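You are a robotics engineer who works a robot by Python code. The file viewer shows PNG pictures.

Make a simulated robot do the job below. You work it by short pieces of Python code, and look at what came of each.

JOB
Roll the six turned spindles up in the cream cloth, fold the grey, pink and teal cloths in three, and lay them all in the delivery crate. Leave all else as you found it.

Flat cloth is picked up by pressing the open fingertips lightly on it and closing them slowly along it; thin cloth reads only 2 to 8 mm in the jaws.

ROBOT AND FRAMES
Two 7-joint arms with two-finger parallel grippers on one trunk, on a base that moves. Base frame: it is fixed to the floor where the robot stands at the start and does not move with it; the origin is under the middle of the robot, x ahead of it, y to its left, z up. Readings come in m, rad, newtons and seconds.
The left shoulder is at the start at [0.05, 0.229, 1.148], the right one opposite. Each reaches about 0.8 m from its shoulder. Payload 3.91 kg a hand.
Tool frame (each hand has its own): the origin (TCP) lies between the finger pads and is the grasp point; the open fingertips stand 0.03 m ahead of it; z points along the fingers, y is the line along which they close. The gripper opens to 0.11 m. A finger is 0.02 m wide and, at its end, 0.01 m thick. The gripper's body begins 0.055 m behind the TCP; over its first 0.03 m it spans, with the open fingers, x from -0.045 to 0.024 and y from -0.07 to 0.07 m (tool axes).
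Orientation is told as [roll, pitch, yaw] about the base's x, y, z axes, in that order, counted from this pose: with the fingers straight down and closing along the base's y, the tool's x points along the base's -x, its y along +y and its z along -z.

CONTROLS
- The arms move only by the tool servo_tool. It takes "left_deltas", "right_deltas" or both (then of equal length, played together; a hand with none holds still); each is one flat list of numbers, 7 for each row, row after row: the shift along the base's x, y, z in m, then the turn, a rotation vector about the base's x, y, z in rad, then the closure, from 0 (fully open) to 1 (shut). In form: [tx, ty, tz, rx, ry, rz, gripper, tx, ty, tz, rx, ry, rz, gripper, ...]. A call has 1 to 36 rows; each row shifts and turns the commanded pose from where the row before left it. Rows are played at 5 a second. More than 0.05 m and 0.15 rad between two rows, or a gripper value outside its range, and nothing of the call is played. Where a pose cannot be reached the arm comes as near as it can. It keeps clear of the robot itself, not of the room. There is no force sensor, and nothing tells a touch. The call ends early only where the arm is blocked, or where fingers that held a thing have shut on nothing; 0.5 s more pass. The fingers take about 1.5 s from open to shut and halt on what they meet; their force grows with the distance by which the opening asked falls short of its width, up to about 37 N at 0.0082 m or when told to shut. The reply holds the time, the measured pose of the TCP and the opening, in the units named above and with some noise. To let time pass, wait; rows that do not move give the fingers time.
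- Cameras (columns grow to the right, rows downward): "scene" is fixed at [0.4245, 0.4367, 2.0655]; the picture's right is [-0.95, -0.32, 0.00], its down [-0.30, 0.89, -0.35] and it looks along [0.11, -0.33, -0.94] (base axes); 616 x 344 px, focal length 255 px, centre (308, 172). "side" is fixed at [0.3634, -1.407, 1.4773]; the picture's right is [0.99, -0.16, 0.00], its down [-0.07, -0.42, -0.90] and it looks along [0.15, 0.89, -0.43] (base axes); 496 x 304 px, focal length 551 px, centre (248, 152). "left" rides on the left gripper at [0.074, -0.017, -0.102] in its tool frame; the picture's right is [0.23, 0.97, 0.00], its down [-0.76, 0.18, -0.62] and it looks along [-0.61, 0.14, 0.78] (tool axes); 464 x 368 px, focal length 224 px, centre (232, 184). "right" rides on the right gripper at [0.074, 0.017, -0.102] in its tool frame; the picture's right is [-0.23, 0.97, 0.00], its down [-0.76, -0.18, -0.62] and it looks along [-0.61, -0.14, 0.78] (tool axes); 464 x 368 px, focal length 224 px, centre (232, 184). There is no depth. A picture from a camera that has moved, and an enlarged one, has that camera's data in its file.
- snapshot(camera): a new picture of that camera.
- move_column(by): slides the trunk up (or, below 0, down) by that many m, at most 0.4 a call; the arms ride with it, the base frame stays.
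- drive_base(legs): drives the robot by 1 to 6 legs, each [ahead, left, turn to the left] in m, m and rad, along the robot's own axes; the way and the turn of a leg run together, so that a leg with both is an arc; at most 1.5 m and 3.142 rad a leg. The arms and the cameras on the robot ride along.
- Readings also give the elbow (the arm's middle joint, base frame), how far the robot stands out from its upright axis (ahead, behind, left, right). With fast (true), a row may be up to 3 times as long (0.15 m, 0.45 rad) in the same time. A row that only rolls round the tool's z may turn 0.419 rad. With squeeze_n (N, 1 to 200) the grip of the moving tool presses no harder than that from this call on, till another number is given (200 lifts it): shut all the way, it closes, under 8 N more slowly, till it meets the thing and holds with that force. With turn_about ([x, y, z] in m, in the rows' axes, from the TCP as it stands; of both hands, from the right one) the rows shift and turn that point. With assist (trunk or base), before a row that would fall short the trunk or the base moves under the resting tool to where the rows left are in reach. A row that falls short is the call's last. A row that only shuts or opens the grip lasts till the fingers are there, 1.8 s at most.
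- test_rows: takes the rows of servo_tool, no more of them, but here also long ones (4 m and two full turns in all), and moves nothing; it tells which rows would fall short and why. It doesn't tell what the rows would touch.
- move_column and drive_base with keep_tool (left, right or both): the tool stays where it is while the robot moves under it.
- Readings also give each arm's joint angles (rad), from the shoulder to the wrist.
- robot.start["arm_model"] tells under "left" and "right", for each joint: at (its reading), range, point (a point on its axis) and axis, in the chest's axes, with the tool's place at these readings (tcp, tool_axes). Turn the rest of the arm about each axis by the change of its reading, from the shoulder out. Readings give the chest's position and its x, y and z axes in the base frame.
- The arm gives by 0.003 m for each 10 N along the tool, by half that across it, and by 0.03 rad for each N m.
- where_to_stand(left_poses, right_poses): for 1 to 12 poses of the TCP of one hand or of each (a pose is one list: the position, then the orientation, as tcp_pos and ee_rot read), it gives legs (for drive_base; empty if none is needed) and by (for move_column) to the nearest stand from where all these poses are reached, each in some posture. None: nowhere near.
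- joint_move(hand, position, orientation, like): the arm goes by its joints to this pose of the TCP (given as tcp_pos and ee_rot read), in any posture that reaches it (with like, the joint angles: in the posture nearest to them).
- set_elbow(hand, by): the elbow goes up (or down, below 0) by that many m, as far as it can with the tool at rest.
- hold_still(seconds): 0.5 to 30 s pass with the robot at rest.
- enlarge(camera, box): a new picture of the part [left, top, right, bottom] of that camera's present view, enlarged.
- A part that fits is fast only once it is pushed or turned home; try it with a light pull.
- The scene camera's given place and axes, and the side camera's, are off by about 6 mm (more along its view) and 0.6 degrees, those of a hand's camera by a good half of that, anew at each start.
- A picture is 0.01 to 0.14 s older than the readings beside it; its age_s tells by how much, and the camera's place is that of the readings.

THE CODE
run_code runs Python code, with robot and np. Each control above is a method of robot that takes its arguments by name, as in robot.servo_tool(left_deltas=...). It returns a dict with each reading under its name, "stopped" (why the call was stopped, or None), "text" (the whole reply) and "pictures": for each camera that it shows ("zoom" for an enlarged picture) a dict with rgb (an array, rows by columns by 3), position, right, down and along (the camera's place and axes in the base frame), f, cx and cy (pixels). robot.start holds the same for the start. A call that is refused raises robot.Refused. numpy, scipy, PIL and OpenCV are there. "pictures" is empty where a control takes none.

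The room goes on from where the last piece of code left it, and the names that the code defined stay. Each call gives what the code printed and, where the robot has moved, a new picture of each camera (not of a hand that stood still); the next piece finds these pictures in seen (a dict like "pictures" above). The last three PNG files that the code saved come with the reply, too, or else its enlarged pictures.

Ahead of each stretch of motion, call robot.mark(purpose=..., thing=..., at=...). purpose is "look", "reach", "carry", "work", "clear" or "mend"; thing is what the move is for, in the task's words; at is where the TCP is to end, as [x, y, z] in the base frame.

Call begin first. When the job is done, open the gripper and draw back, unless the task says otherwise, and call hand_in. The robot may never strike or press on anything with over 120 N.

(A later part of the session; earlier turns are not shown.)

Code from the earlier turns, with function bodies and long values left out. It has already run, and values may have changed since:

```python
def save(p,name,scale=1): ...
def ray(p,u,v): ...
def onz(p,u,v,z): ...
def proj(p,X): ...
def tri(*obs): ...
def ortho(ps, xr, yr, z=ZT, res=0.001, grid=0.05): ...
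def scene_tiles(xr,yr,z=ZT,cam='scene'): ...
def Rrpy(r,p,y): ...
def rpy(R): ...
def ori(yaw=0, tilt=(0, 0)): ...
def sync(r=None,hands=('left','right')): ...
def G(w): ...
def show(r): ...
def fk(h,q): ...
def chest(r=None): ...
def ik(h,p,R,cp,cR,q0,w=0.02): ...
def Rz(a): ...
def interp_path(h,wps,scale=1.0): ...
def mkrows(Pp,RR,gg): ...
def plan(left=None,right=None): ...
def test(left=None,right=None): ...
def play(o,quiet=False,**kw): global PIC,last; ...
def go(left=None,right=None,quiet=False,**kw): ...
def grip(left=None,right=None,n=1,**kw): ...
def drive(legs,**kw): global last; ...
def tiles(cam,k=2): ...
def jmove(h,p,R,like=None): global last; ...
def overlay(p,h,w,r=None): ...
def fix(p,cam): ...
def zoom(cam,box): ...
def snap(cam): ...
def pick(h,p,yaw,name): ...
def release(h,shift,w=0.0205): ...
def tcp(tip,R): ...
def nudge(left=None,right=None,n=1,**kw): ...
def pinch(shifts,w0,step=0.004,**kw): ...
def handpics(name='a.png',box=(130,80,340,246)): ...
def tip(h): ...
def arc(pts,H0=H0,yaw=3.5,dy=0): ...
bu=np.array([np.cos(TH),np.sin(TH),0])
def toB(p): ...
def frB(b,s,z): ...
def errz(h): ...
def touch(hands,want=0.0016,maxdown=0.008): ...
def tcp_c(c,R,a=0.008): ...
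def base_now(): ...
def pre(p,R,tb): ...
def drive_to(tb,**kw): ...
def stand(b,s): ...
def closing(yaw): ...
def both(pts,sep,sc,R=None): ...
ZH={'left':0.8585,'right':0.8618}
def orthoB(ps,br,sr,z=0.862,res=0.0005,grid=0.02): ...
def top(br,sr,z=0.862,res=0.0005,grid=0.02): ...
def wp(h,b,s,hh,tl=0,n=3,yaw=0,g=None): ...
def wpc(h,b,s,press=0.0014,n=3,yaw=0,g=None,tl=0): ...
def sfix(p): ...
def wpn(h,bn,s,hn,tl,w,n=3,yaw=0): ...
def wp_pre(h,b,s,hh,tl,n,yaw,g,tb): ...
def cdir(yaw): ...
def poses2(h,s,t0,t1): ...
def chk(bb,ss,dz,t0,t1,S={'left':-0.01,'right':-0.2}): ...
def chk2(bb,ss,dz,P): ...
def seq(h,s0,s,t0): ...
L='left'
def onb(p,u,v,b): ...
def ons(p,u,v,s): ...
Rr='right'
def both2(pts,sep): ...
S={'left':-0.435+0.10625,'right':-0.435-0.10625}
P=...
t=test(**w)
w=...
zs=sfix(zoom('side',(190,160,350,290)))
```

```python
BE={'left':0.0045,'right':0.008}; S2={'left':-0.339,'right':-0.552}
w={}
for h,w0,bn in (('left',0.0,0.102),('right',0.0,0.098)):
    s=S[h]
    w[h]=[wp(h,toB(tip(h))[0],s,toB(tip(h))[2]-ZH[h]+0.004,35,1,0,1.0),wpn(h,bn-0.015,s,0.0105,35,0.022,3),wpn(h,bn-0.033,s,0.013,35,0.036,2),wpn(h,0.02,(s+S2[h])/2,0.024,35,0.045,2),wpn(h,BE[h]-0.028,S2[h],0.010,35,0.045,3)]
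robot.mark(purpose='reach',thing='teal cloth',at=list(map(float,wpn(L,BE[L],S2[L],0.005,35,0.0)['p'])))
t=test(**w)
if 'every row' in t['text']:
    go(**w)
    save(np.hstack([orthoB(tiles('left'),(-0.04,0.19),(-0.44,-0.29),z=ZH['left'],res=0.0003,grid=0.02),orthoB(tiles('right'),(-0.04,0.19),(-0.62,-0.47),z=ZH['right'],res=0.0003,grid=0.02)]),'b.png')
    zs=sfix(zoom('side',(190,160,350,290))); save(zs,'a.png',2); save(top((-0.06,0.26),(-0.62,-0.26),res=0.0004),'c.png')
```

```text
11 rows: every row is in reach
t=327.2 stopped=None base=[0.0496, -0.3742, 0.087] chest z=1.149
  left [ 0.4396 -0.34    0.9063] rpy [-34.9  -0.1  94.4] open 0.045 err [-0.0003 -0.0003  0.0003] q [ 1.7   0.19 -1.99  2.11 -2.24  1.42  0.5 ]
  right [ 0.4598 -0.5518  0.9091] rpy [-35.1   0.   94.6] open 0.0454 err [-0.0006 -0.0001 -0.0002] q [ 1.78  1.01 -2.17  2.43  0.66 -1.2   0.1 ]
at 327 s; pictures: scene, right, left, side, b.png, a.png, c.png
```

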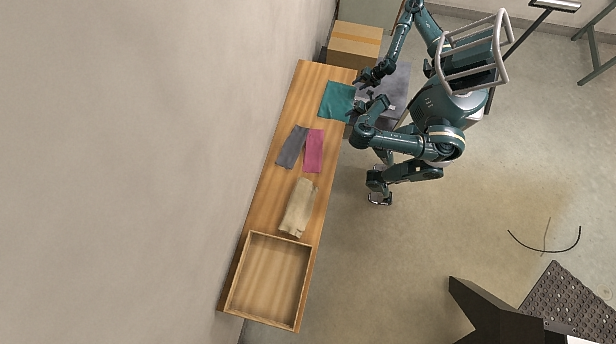

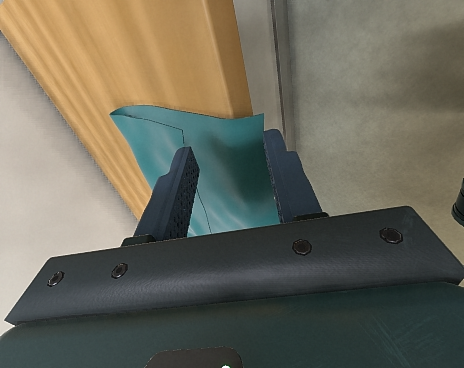

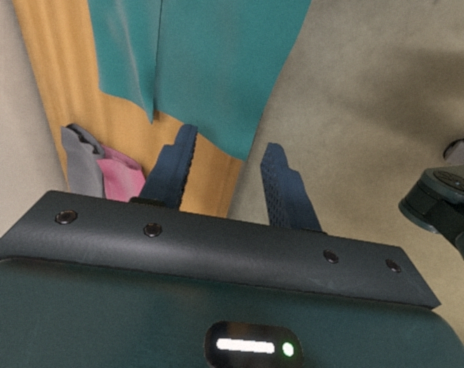

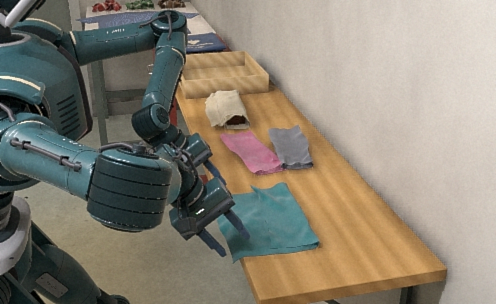

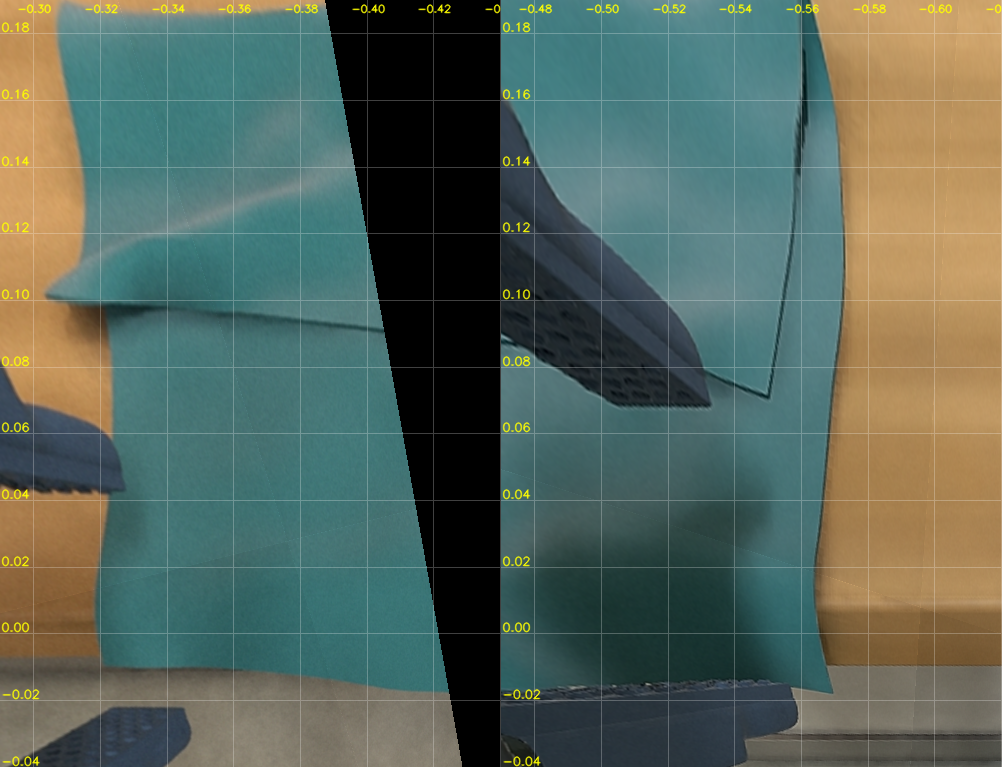

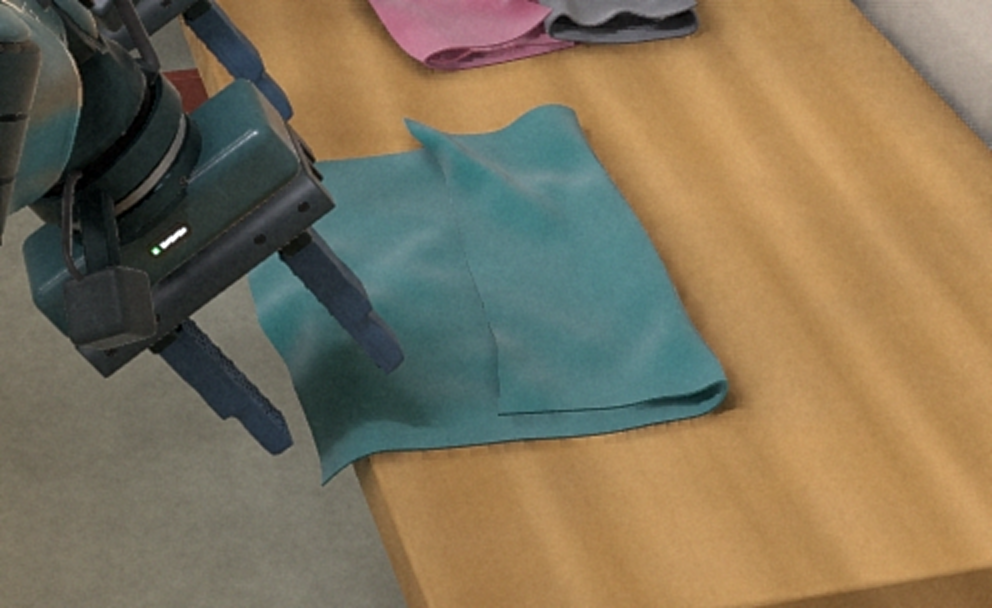

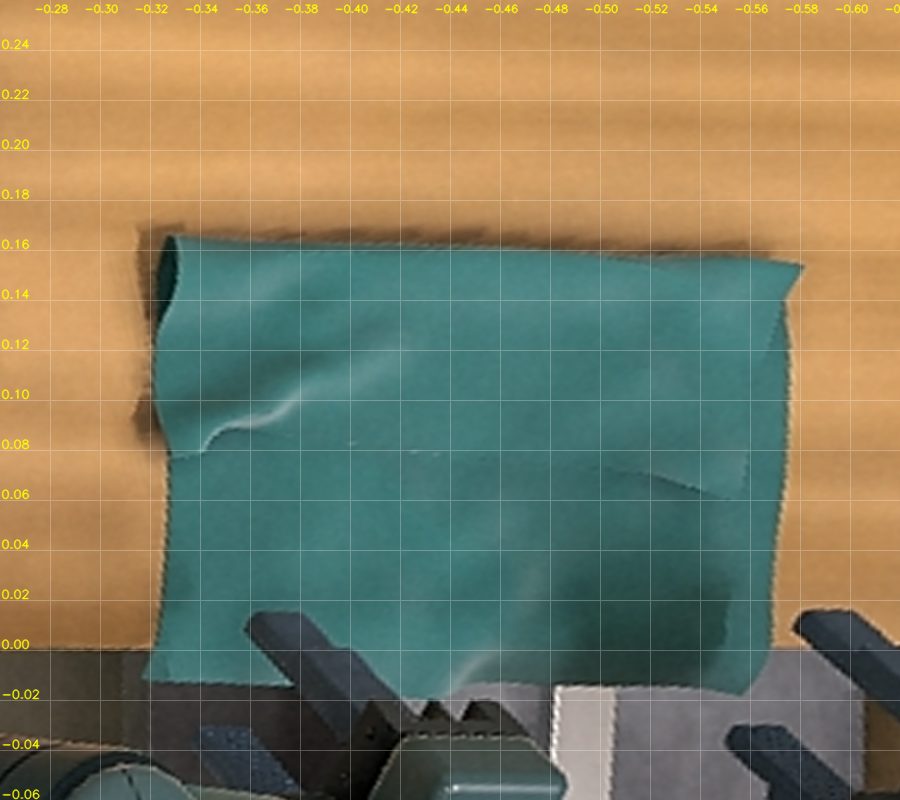

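```python
pr=snap('right'); pl=snap('left')
X,res=tri((zs,323/2,485/2),(pr,263.5,113)); print(toB(X)-[0,0,ZH['right']],res)
uv=proj(snap('scene'),[frB(-0.01,-0.32,0.86)])[0]; zc=zoom('scene',(uv[0]-18,uv[1]-12,uv[0]+18,uv[1]+12)); save(zc,'a.png',1.5)
zl=zoom('left',(190,100,310,200)); zr=zoom('right',(210,80,330,180)); save(np.hstack([zl['rgb'],zr['rgb']]),'b.png',1.5)
```

```text
[-0.0119 -0.5654 -0.0081] [0.0005, 0.0005]
at 327 s; pictures: a.png, b.png
```

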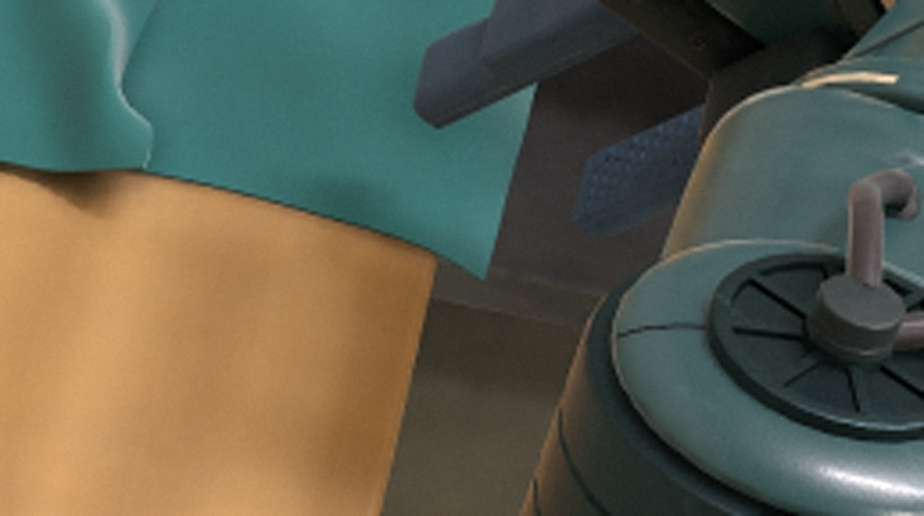

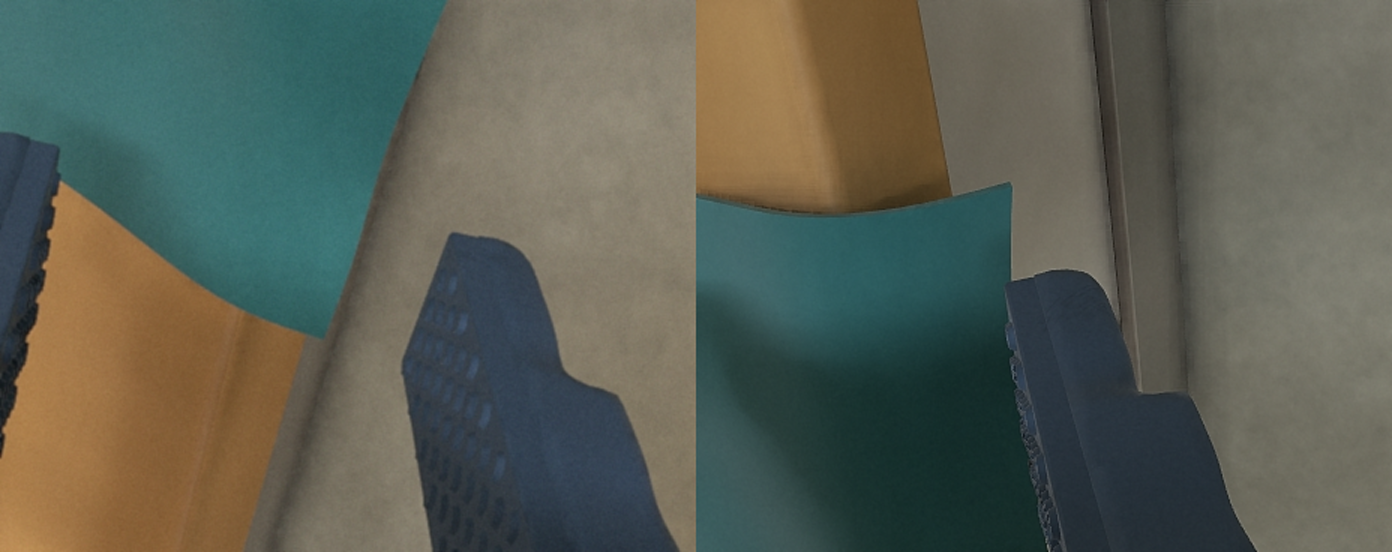

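```python
S={'left':-0.338,'right':-0.55}
PP={'left':[(-0.028,-0.015,0.045,2),(-0.006,-0.016,0.045,2),(-0.005,-0.006,0.040,2),(-0.003,0.003,0.031,2),(0.001,0.0068,0.018,2),(0.001,0.0068,0.0,3)],
    'right':[(-0.031,-0.019,0.05,2),(-0.011,-0.020,0.05,2),(-0.012,-0.008,0.042,2),(-0.008,0.002,0.031,2),(-0.004,0.0065,0.018,2),(-0.004,0.0065,0.0,3)]}
w={h:[wpn(h,BE[h]+b,S[h],hh,35,ww,n) for b,hh,ww,n in PP[h]] for h in PP}
t=test(**w)
if 'every row' in t['text']:
    go(**w,quiet=True); grip(left=1.0,right=1.0)
    handpics('a.png',(150,90,310,200)); save(top((-0.06,0.22),(-0.62,-0.26),res=0.0004),'c.png'); save(zoom('side',(190,160,350,290)),'b.png',2)
```

```text
13 rows: every row is in reach
t=331.2 stopped=None base=[0.0496, -0.3742, 0.087] chest z=1.148
  left [ 0.4502 -0.339   0.8903] rpy [-34.9  -0.1  94.4] open 0.0022 err [-0.0002 -0.0011  0.0004] q [ 1.68  0.18 -2.03  2.06 -2.27  1.38  0.49]
  right [ 0.4655 -0.5496  0.8926] rpy [-35.1   0.   94.7] open 0.0025 err [-0.0003 -0.0003 -0.0003] q [ 1.74  0.98 -2.19  2.39  0.61 -1.18  0.13]
at 331 s; pictures: scene, right, left, side, a.png, c.png, b.png
```

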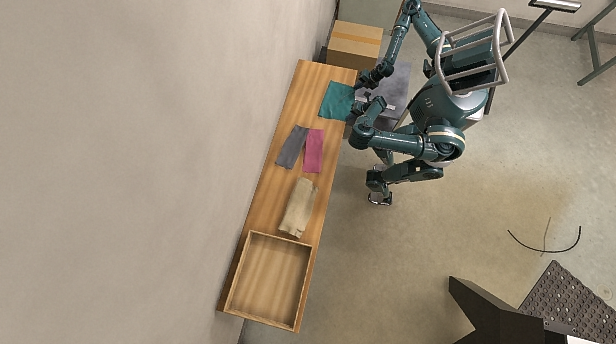

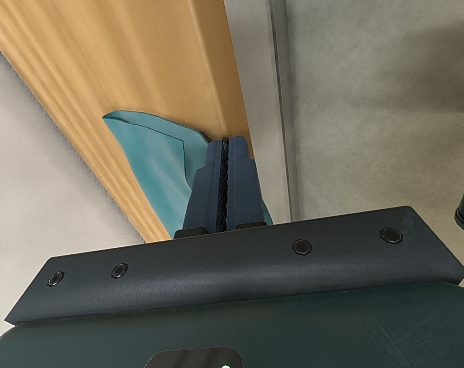

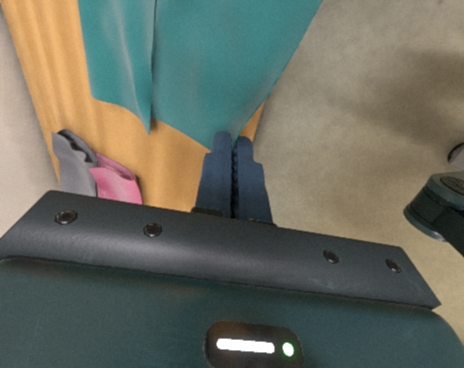

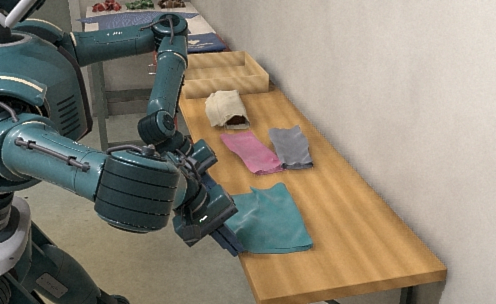

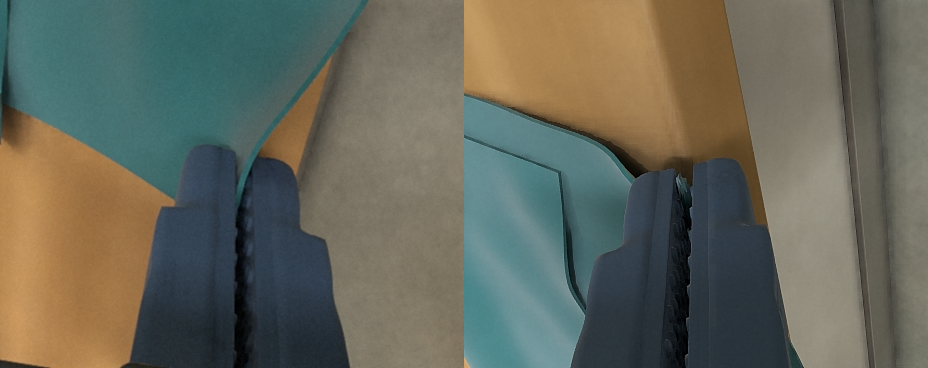

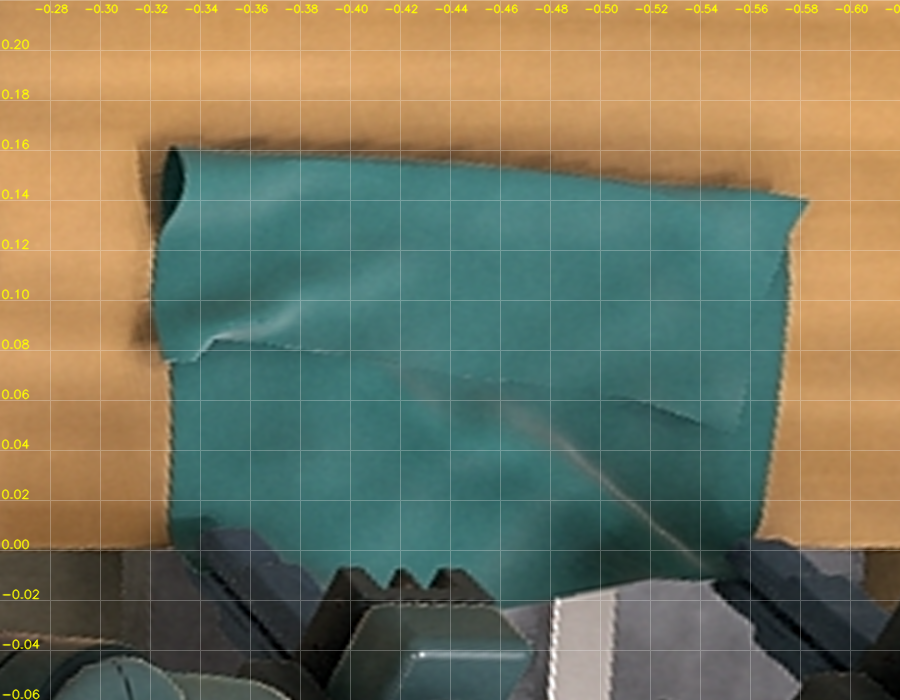

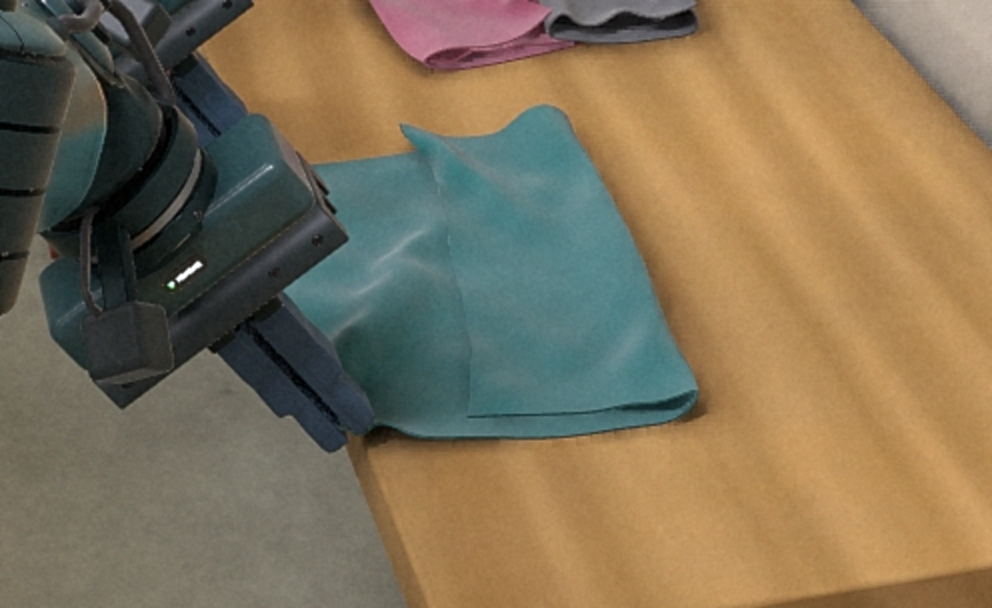

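```python
uv=proj(snap('scene'),[frB(0.0,-0.54,0.865)])[0]; zc=zoom('scene',(uv[0]-18,uv[1]-12,uv[0]+18,uv[1]+12)); save(zc,'a.png',1.5)
save(zoom('right',(195,120,255,180)),'b.png',2); save(zoom('side',(222,232,272,268)),'c.png',2)
```

```text
at 331 s; pictures: a.png, b.png, c.png
```

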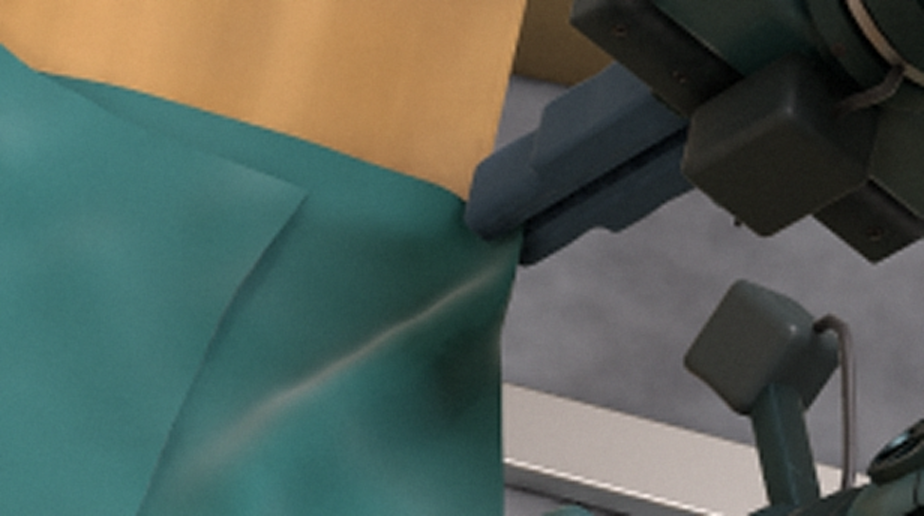

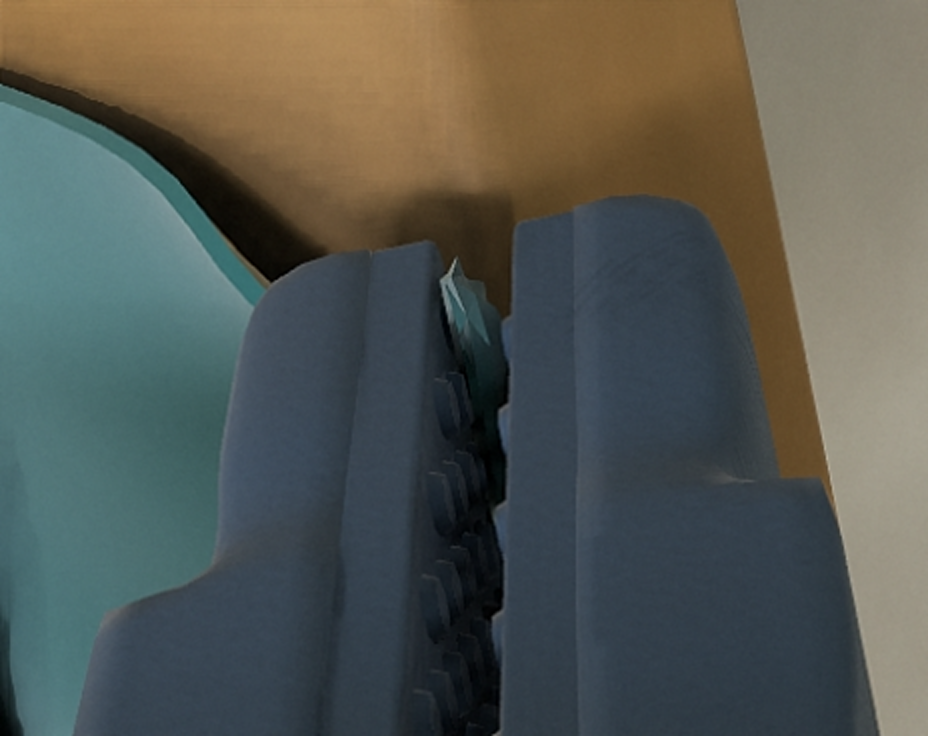

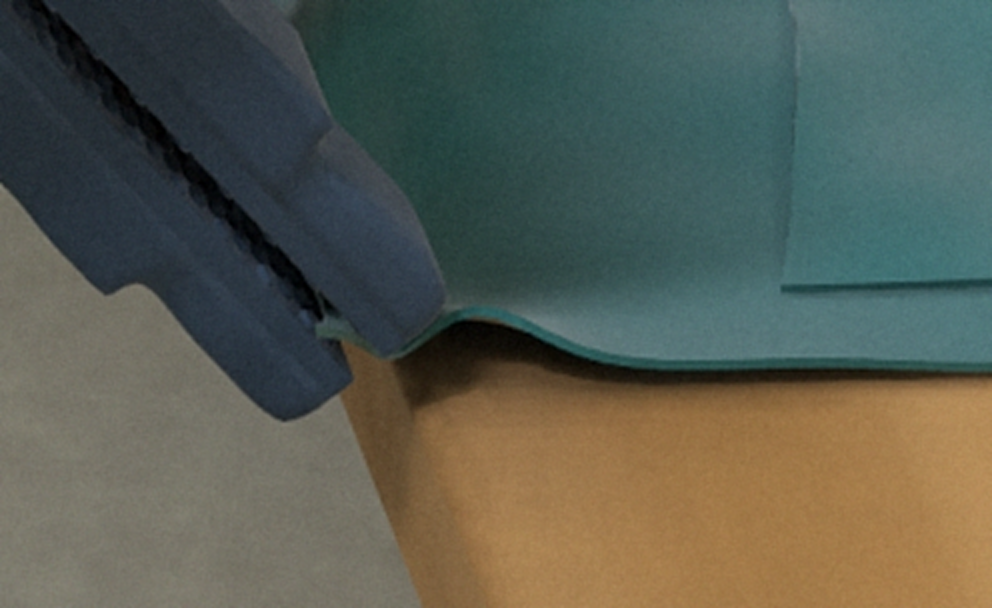

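```python
P={'left':[(0.024,0.045,27),(0.076,0.068,12),(0.123,0.050,-3),(0.143,0.015,-12)],'right':[(0.016,0.038,27),(0.059,0.057,12),(0.100,0.044,-3),(0.119,0.014,-12)]}
w={h:[wp(h,b,S[h],hh,tl,3) for b,hh,tl in P[h]] for h in P}
robot.mark(purpose='work',thing='teal cloth',at=list(map(float,w['left'][-1]['p'])))
t=test(**w)
if 'every row' in t['text']:
    go(**w)
    handpics('a.png',(100,40,360,246)); save(zoom('side',(220,170,340,270)),'b.png',2)
    save(top((-0.02,0.22),(-0.62,-0.26),res=0.0004),'c.png')
```

```text
12 rows: every row is in reach
t=334.1 stopped=None base=[0.0496, -0.3742, 0.087] chest z=1.148
  left [ 0.6104 -0.3257  0.9029] rpy [11.9 -0.1 94.3] open 0.0022 err [-0.0004 -0.0006  0.0001] q [ 1.51 -0.14 -1.74  0.51 -1.33  1.61 -0.94]
  right [ 0.6034 -0.5383  0.9049] rpy [11.6  0.  94.6] open 0.0025 err [-0.0004  0.     -0.0002] q [ 1.68  0.5  -1.98  1.17  1.92 -1.45 -0.97]
at 335 s; pictures: scene, right, left, side, a.png, b.png, c.png
```

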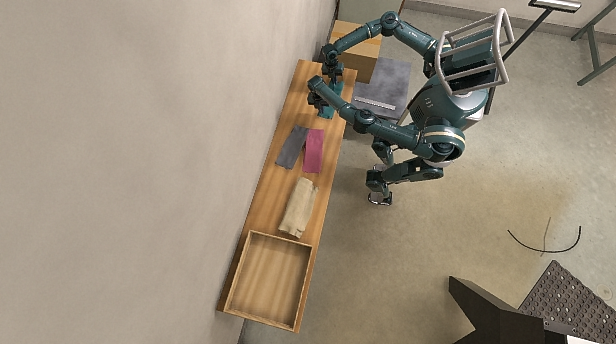

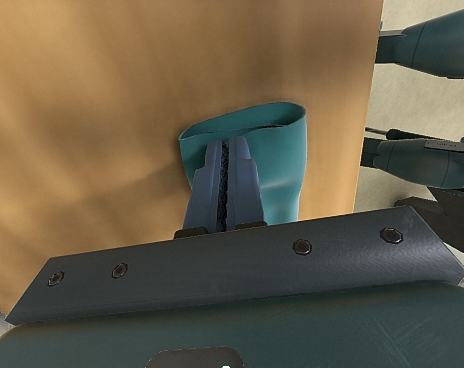

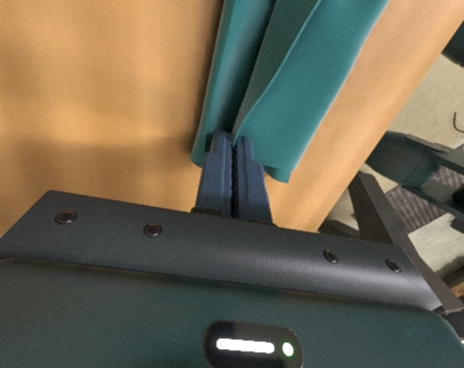

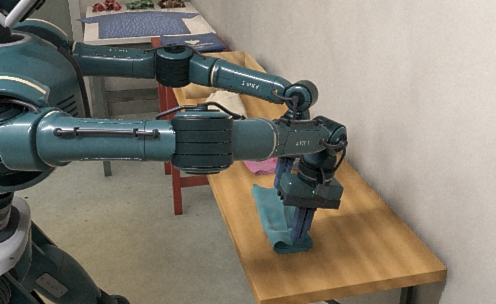

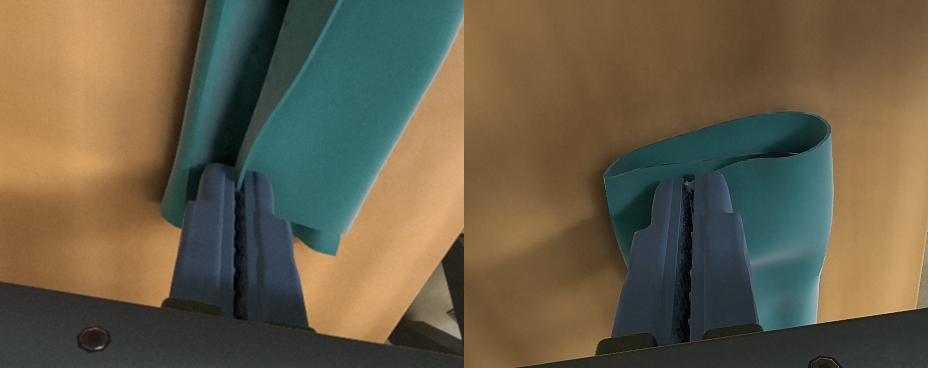

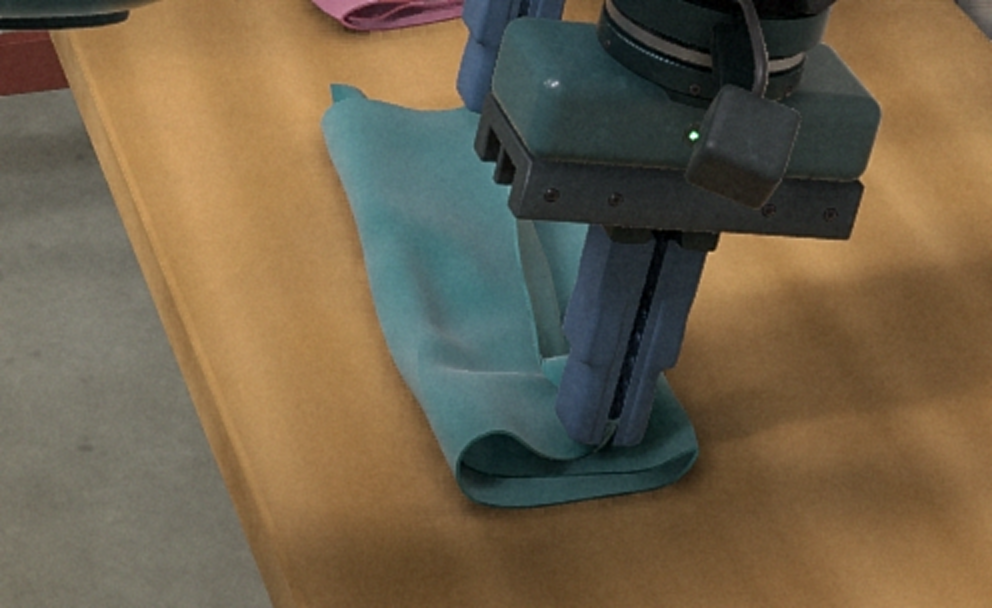

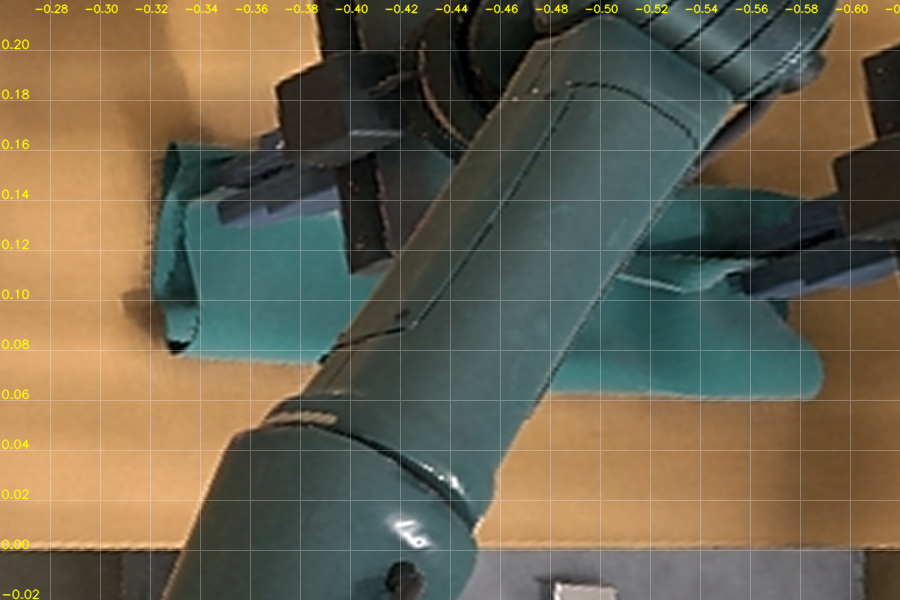

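```python
w={'left':[wpn(L,0.144,S[L],0.015,-8,0.0,2),wpn(L,0.145,S[L],0.016,0,0.03,4)],'right':[wpn(Rr,0.127,S[Rr],0.014,-8,0.0,2),wpn(Rr,0.128,S[Rr],0.015,0,0.03,4)]}
robot.mark(purpose='clear',thing='teal cloth',at=list(map(float,w['left'][-1]['p'])))
go(**w)
handpics('a.png',(100,40,360,246)); save(zoom('side',(220,170,340,270)),'b.png',2)
```

```text
t=336.3 stopped=None base=[0.0496, -0.3742, 0.087] chest z=1.149
  left [ 0.6214 -0.3244  0.9048] rpy [ 0.1 -0.1 94.8] open 0.0306 err [-0.0002 -0.0002  0.0003] q [ 1.56 -0.   -1.78  0.83 -1.44  1.41 -0.74]
  right [ 0.6217 -0.5364  0.9064] rpy [ 0.   0.2 94.7] open 0.0302 err [ 0.0002  0.0005 -0.0004] q [ 1.72  0.55 -2.01  1.3   1.8  -1.26 -0.88]
at 336 s; pictures: scene, right, left, side, a.png, b.png
```

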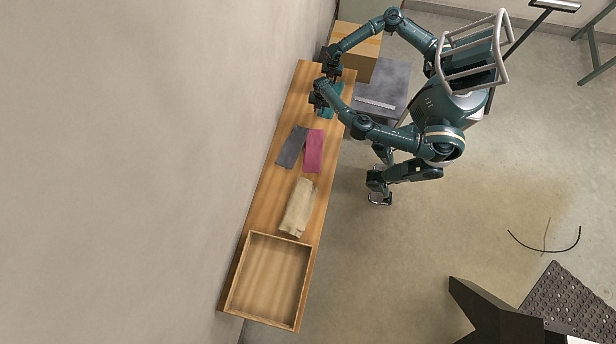

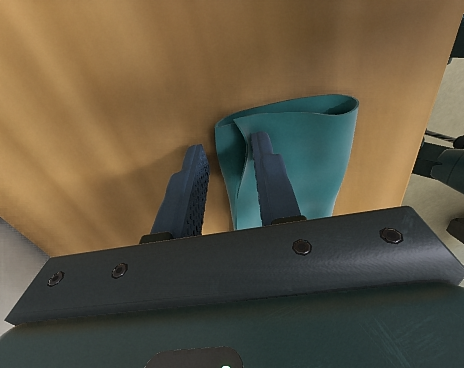

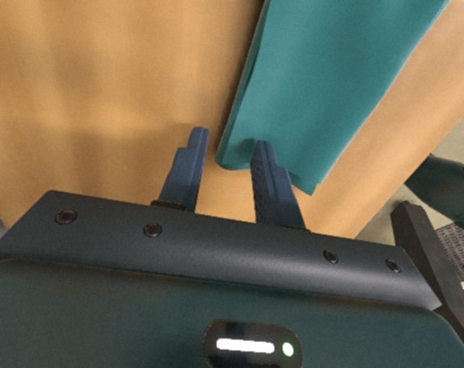

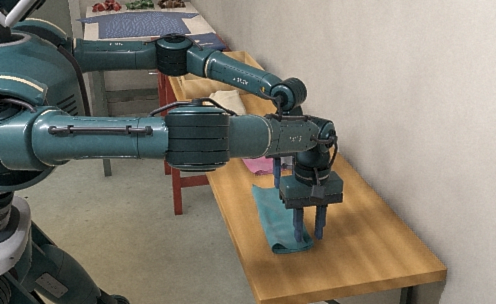

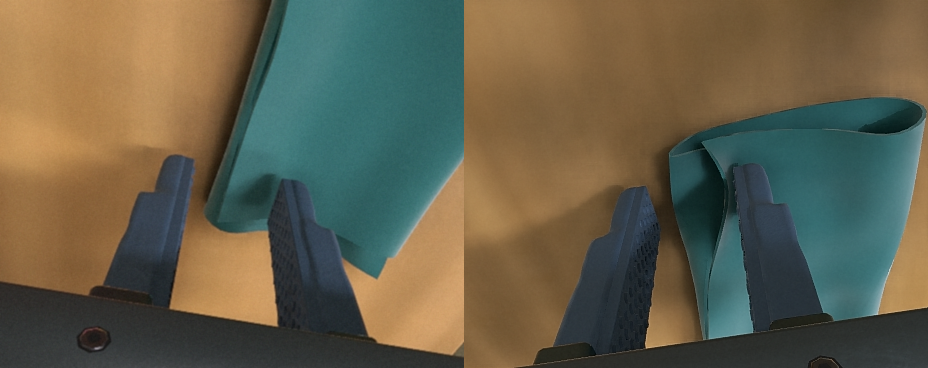

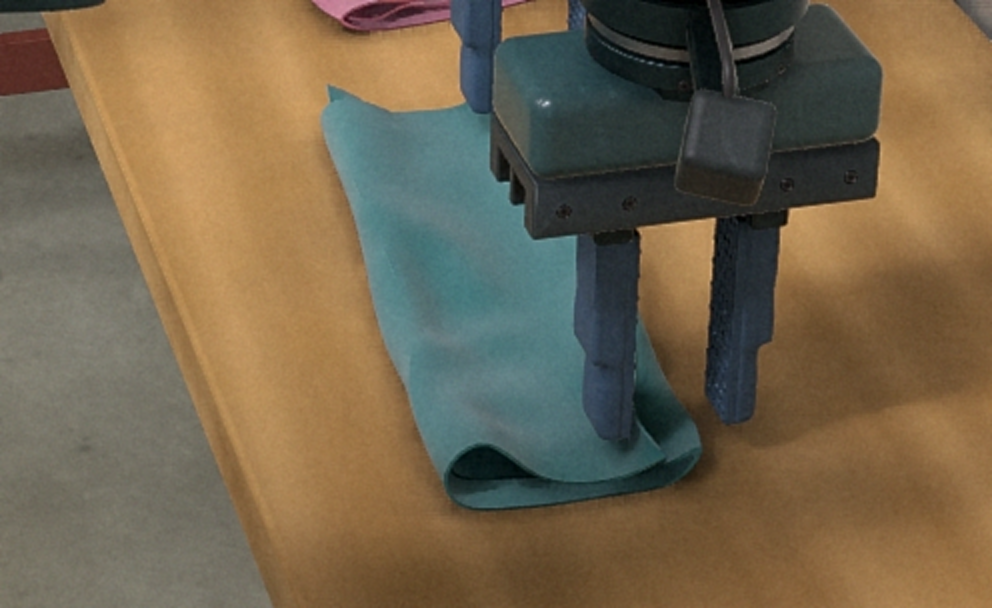

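```python
sc=snap('scene')
zc=zoom('scene',(205,215,330,344)); save(zc,'a.png',2)
save(np.hstack([orthoB(tiles('left'),(0.04,0.20),(-0.44,-0.29),z=ZH['left']+0.008,res=0.0003,grid=0.02),orthoB(tiles('right'),(0.04,0.20),(-0.62,-0.47),z=ZH['right']+0.008,res=0.0003,grid=0.02)]),'b.png')
zs=sfix(zoom('side',(165,35,285,110))); save(zs,'c.png',2)
for z in (0,0.4,0.6,0.8): print('anvil horn',z,toB(onz(sc,450,278,z)))
```

```text
anvil horn 0 [-1.0272  0.2587  0.    ]
anvil horn 0.4 [-0.8236  0.2931  0.4   ]
anvil horn 0.6 [-0.7218  0.3103  0.6   ]
anvil horn 0.8 [-0.62    0.3275  0.8   ]
at 336 s; pictures: a.png, b.png, c.png
```

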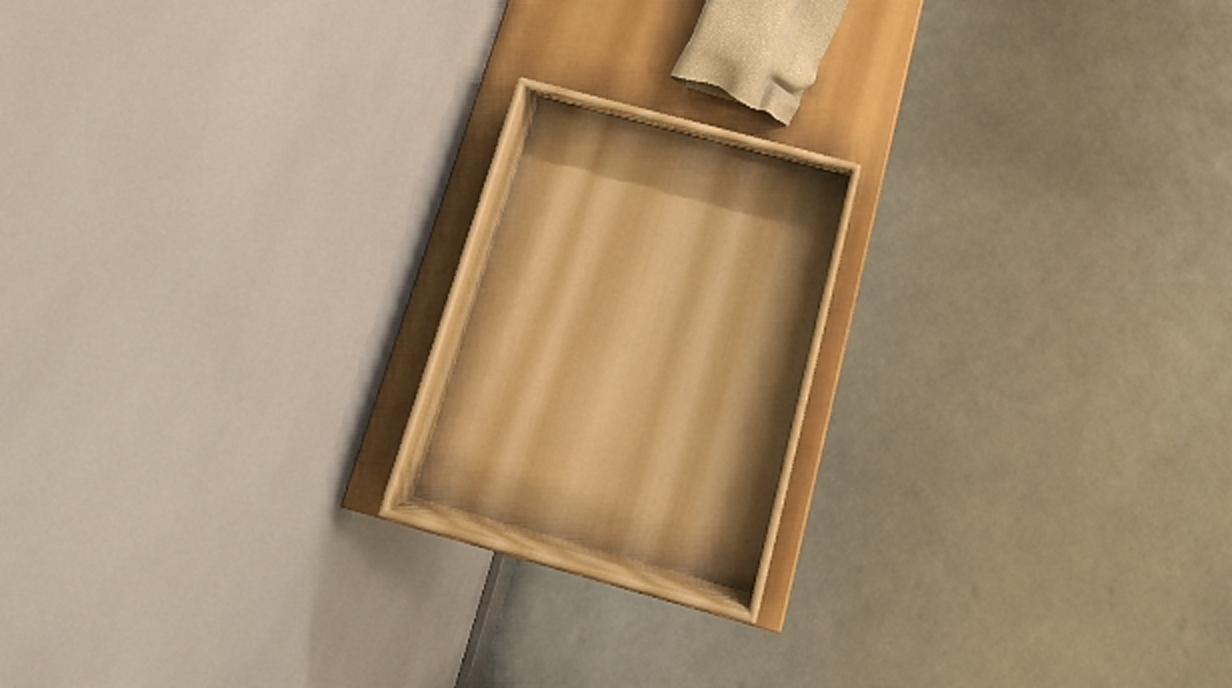

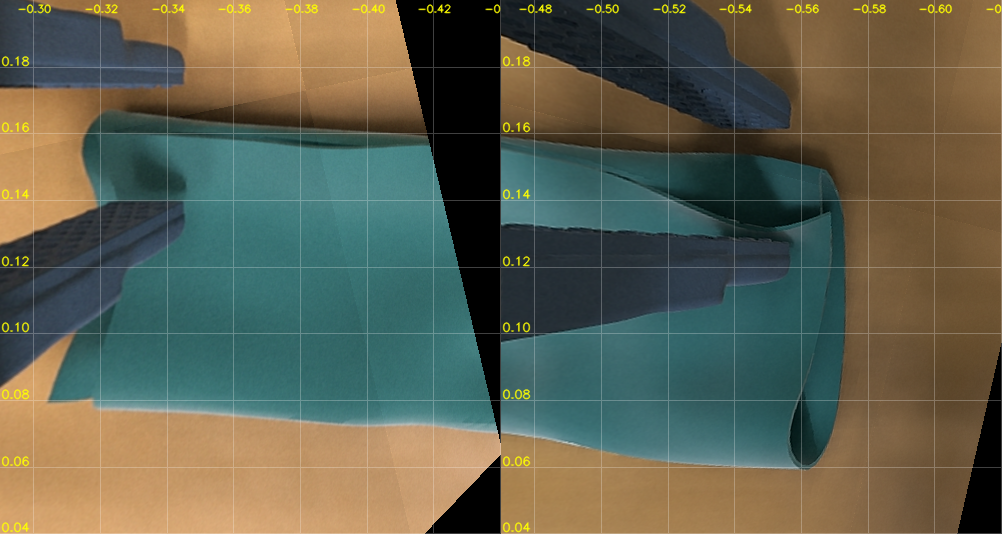

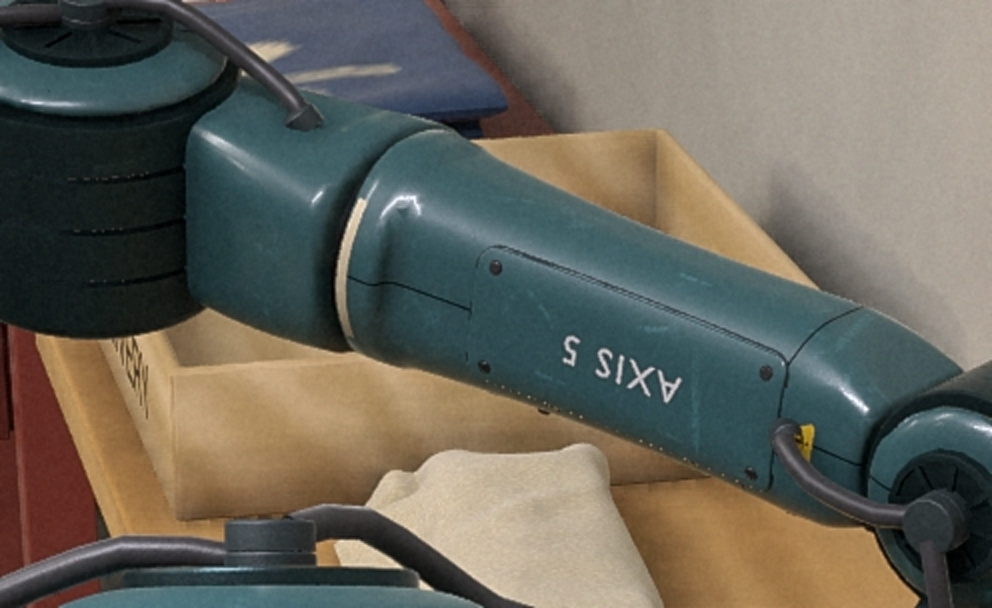

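```python
X,res=tri((zc,860/2,166/2),(zs,171/2,378/2)); print('near-right top outer',toB(X),res)
X2,res=tri((zc,379/2,516/2),(zs,662/2,128/2)); print('far-left top outer',toB(X2),res)
print('bottom',toB(onz(zs,178/2,519/2,0.862)))
zt=(X[2]+X2[2])/2
for nm,(u,v) in dict(nr_o=(860,166),nr_i=(850,175),fr_o=(522,77),fr_i=(528,88),fl_o=(379,516),fl_i=(391,511),nl_o=(757,625),nl_i=(749,613)).items():
    print(nm,toB(onz(zc,u/2,v/2,zt)))
for nm,(u,v) in dict(fl_floor=(413,497),nl_floor=(752,597),fr_floor=(537,98)).items(): print(nm,toB(onz(zc,u/2,v/2,0.87)))
print('bench corners',toB(onz(zc,342/2,506/2,0.862)),toB(onz(zc,783/2,632/2,0.862)))
za=zoom('scene',(430,230,616,344)); save(za,'a.png',1.5); save(snap('left'),'b.png',2)
```

```text
near-right top outer [0.0239 0.3511 0.9246] [0.002, 0.002]
far-left top outer [0.3095 0.6806 0.9279] [0.0002, 0.0002]
bottom [0.0265 0.3572 0.862 ]
nr_o [0.0218 0.3515 0.9263]
nr_i [0.028  0.3602 0.9263]
fr_o [0.3088 0.3501 0.9263]
fr_i [0.3012 0.3574 0.9263]
fl_o [0.3097 0.681  0.9263]
fl_i [0.3022 0.6757 0.9263]
nl_o [0.0192 0.6808 0.9263]
nl_i [0.0268 0.6749 0.9263]
fl_floor [0.3027 0.6742 0.87  ]
nl_floor [0.0274 0.6759 0.87  ]
fr_floor [0.3047 0.3597 0.87  ]
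bench corners [0.3566 0.6952 0.862 ] [-0.0016  0.6943  0.862 ]
at 336 s; pictures: a.png, b.png
```

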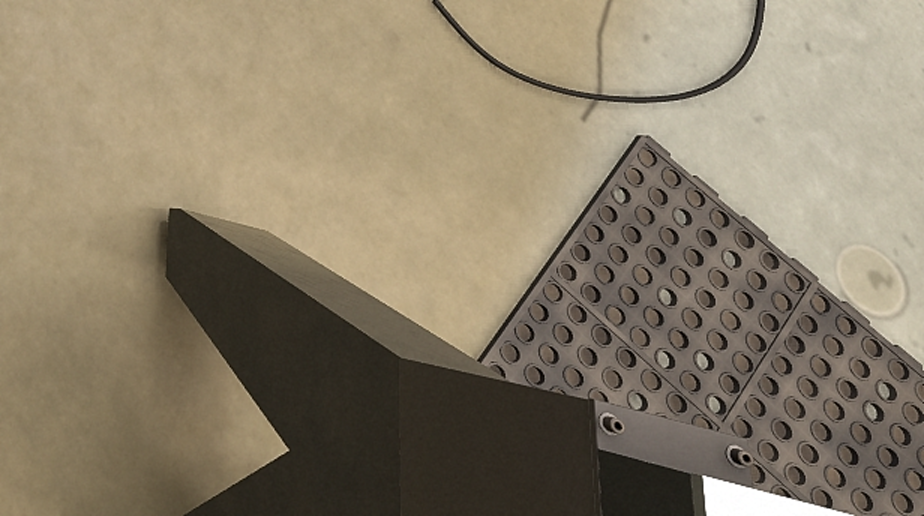

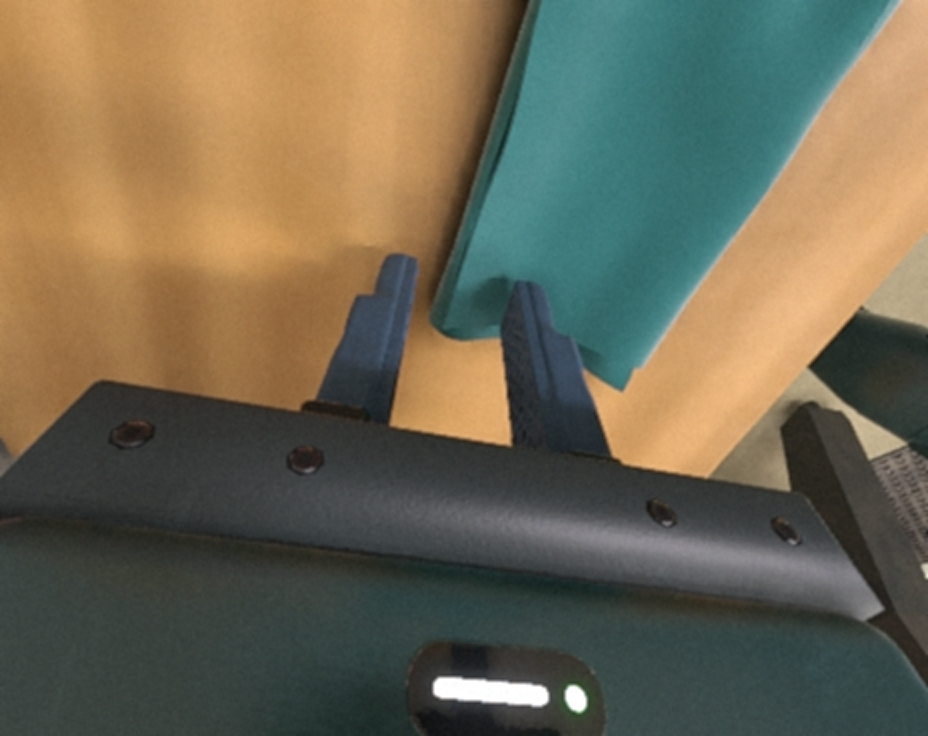

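```python
YT=-6.0
T={'left':(0.119,-0.352),'right':(0.105,-0.525)}
w={}
for h in T:
    t=toB(tip(h)); b,s=T[h]
    w[h]=[wp(h,t[0]-0.006,t[1],0.036,0,2,-1,G(0.036)),wp(h,b+0.003,s,0.034,0,3,YT,G(0.041)),wp(h,b,s,0.0025,0,4,YT,G(0.041))]
robot.mark(purpose='reach',thing='teal cloth',at=list(map(float,w['left'][-1]['p'])))
t=test(**w)
if 'every row' in t['text']:
    go(**w)
    touch(['left','right'],want=0.0016,maxdown=0.005)
    handpics('a.png',(100,40,360,246)); save(zoom('side',(220,170,340,270)),'b.png',2)
```

```text
9 rows: every row is in reach
t=338.7 stopped=None base=[0.0496, -0.3742, 0.087] chest z=1.149
  left [ 0.581  -0.3425  0.8915] rpy [-0.1 -0.1 88.5] open 0.0392 err [-0.0008 -0.0011  0.0005] q [ 1.56  0.06 -1.8   1.08 -1.48  1.37 -0.66]
  right [ 0.5818 -0.5148  0.8968] rpy [ 0.   0.  88.6] open 0.041 err [0.0002 0.0002 0.0025] q [ 1.74  0.58 -2.04  1.49  1.75 -1.22 -0.61]
left give 0.0021 lowest tip z 0.8611 at [ 0.5815 -0.3423]
right give 0.0017 lowest tip z 0.8669 at [ 0.5817 -0.5147]
at 339 s; pictures: scene, right, left, side, a.png, b.png
```

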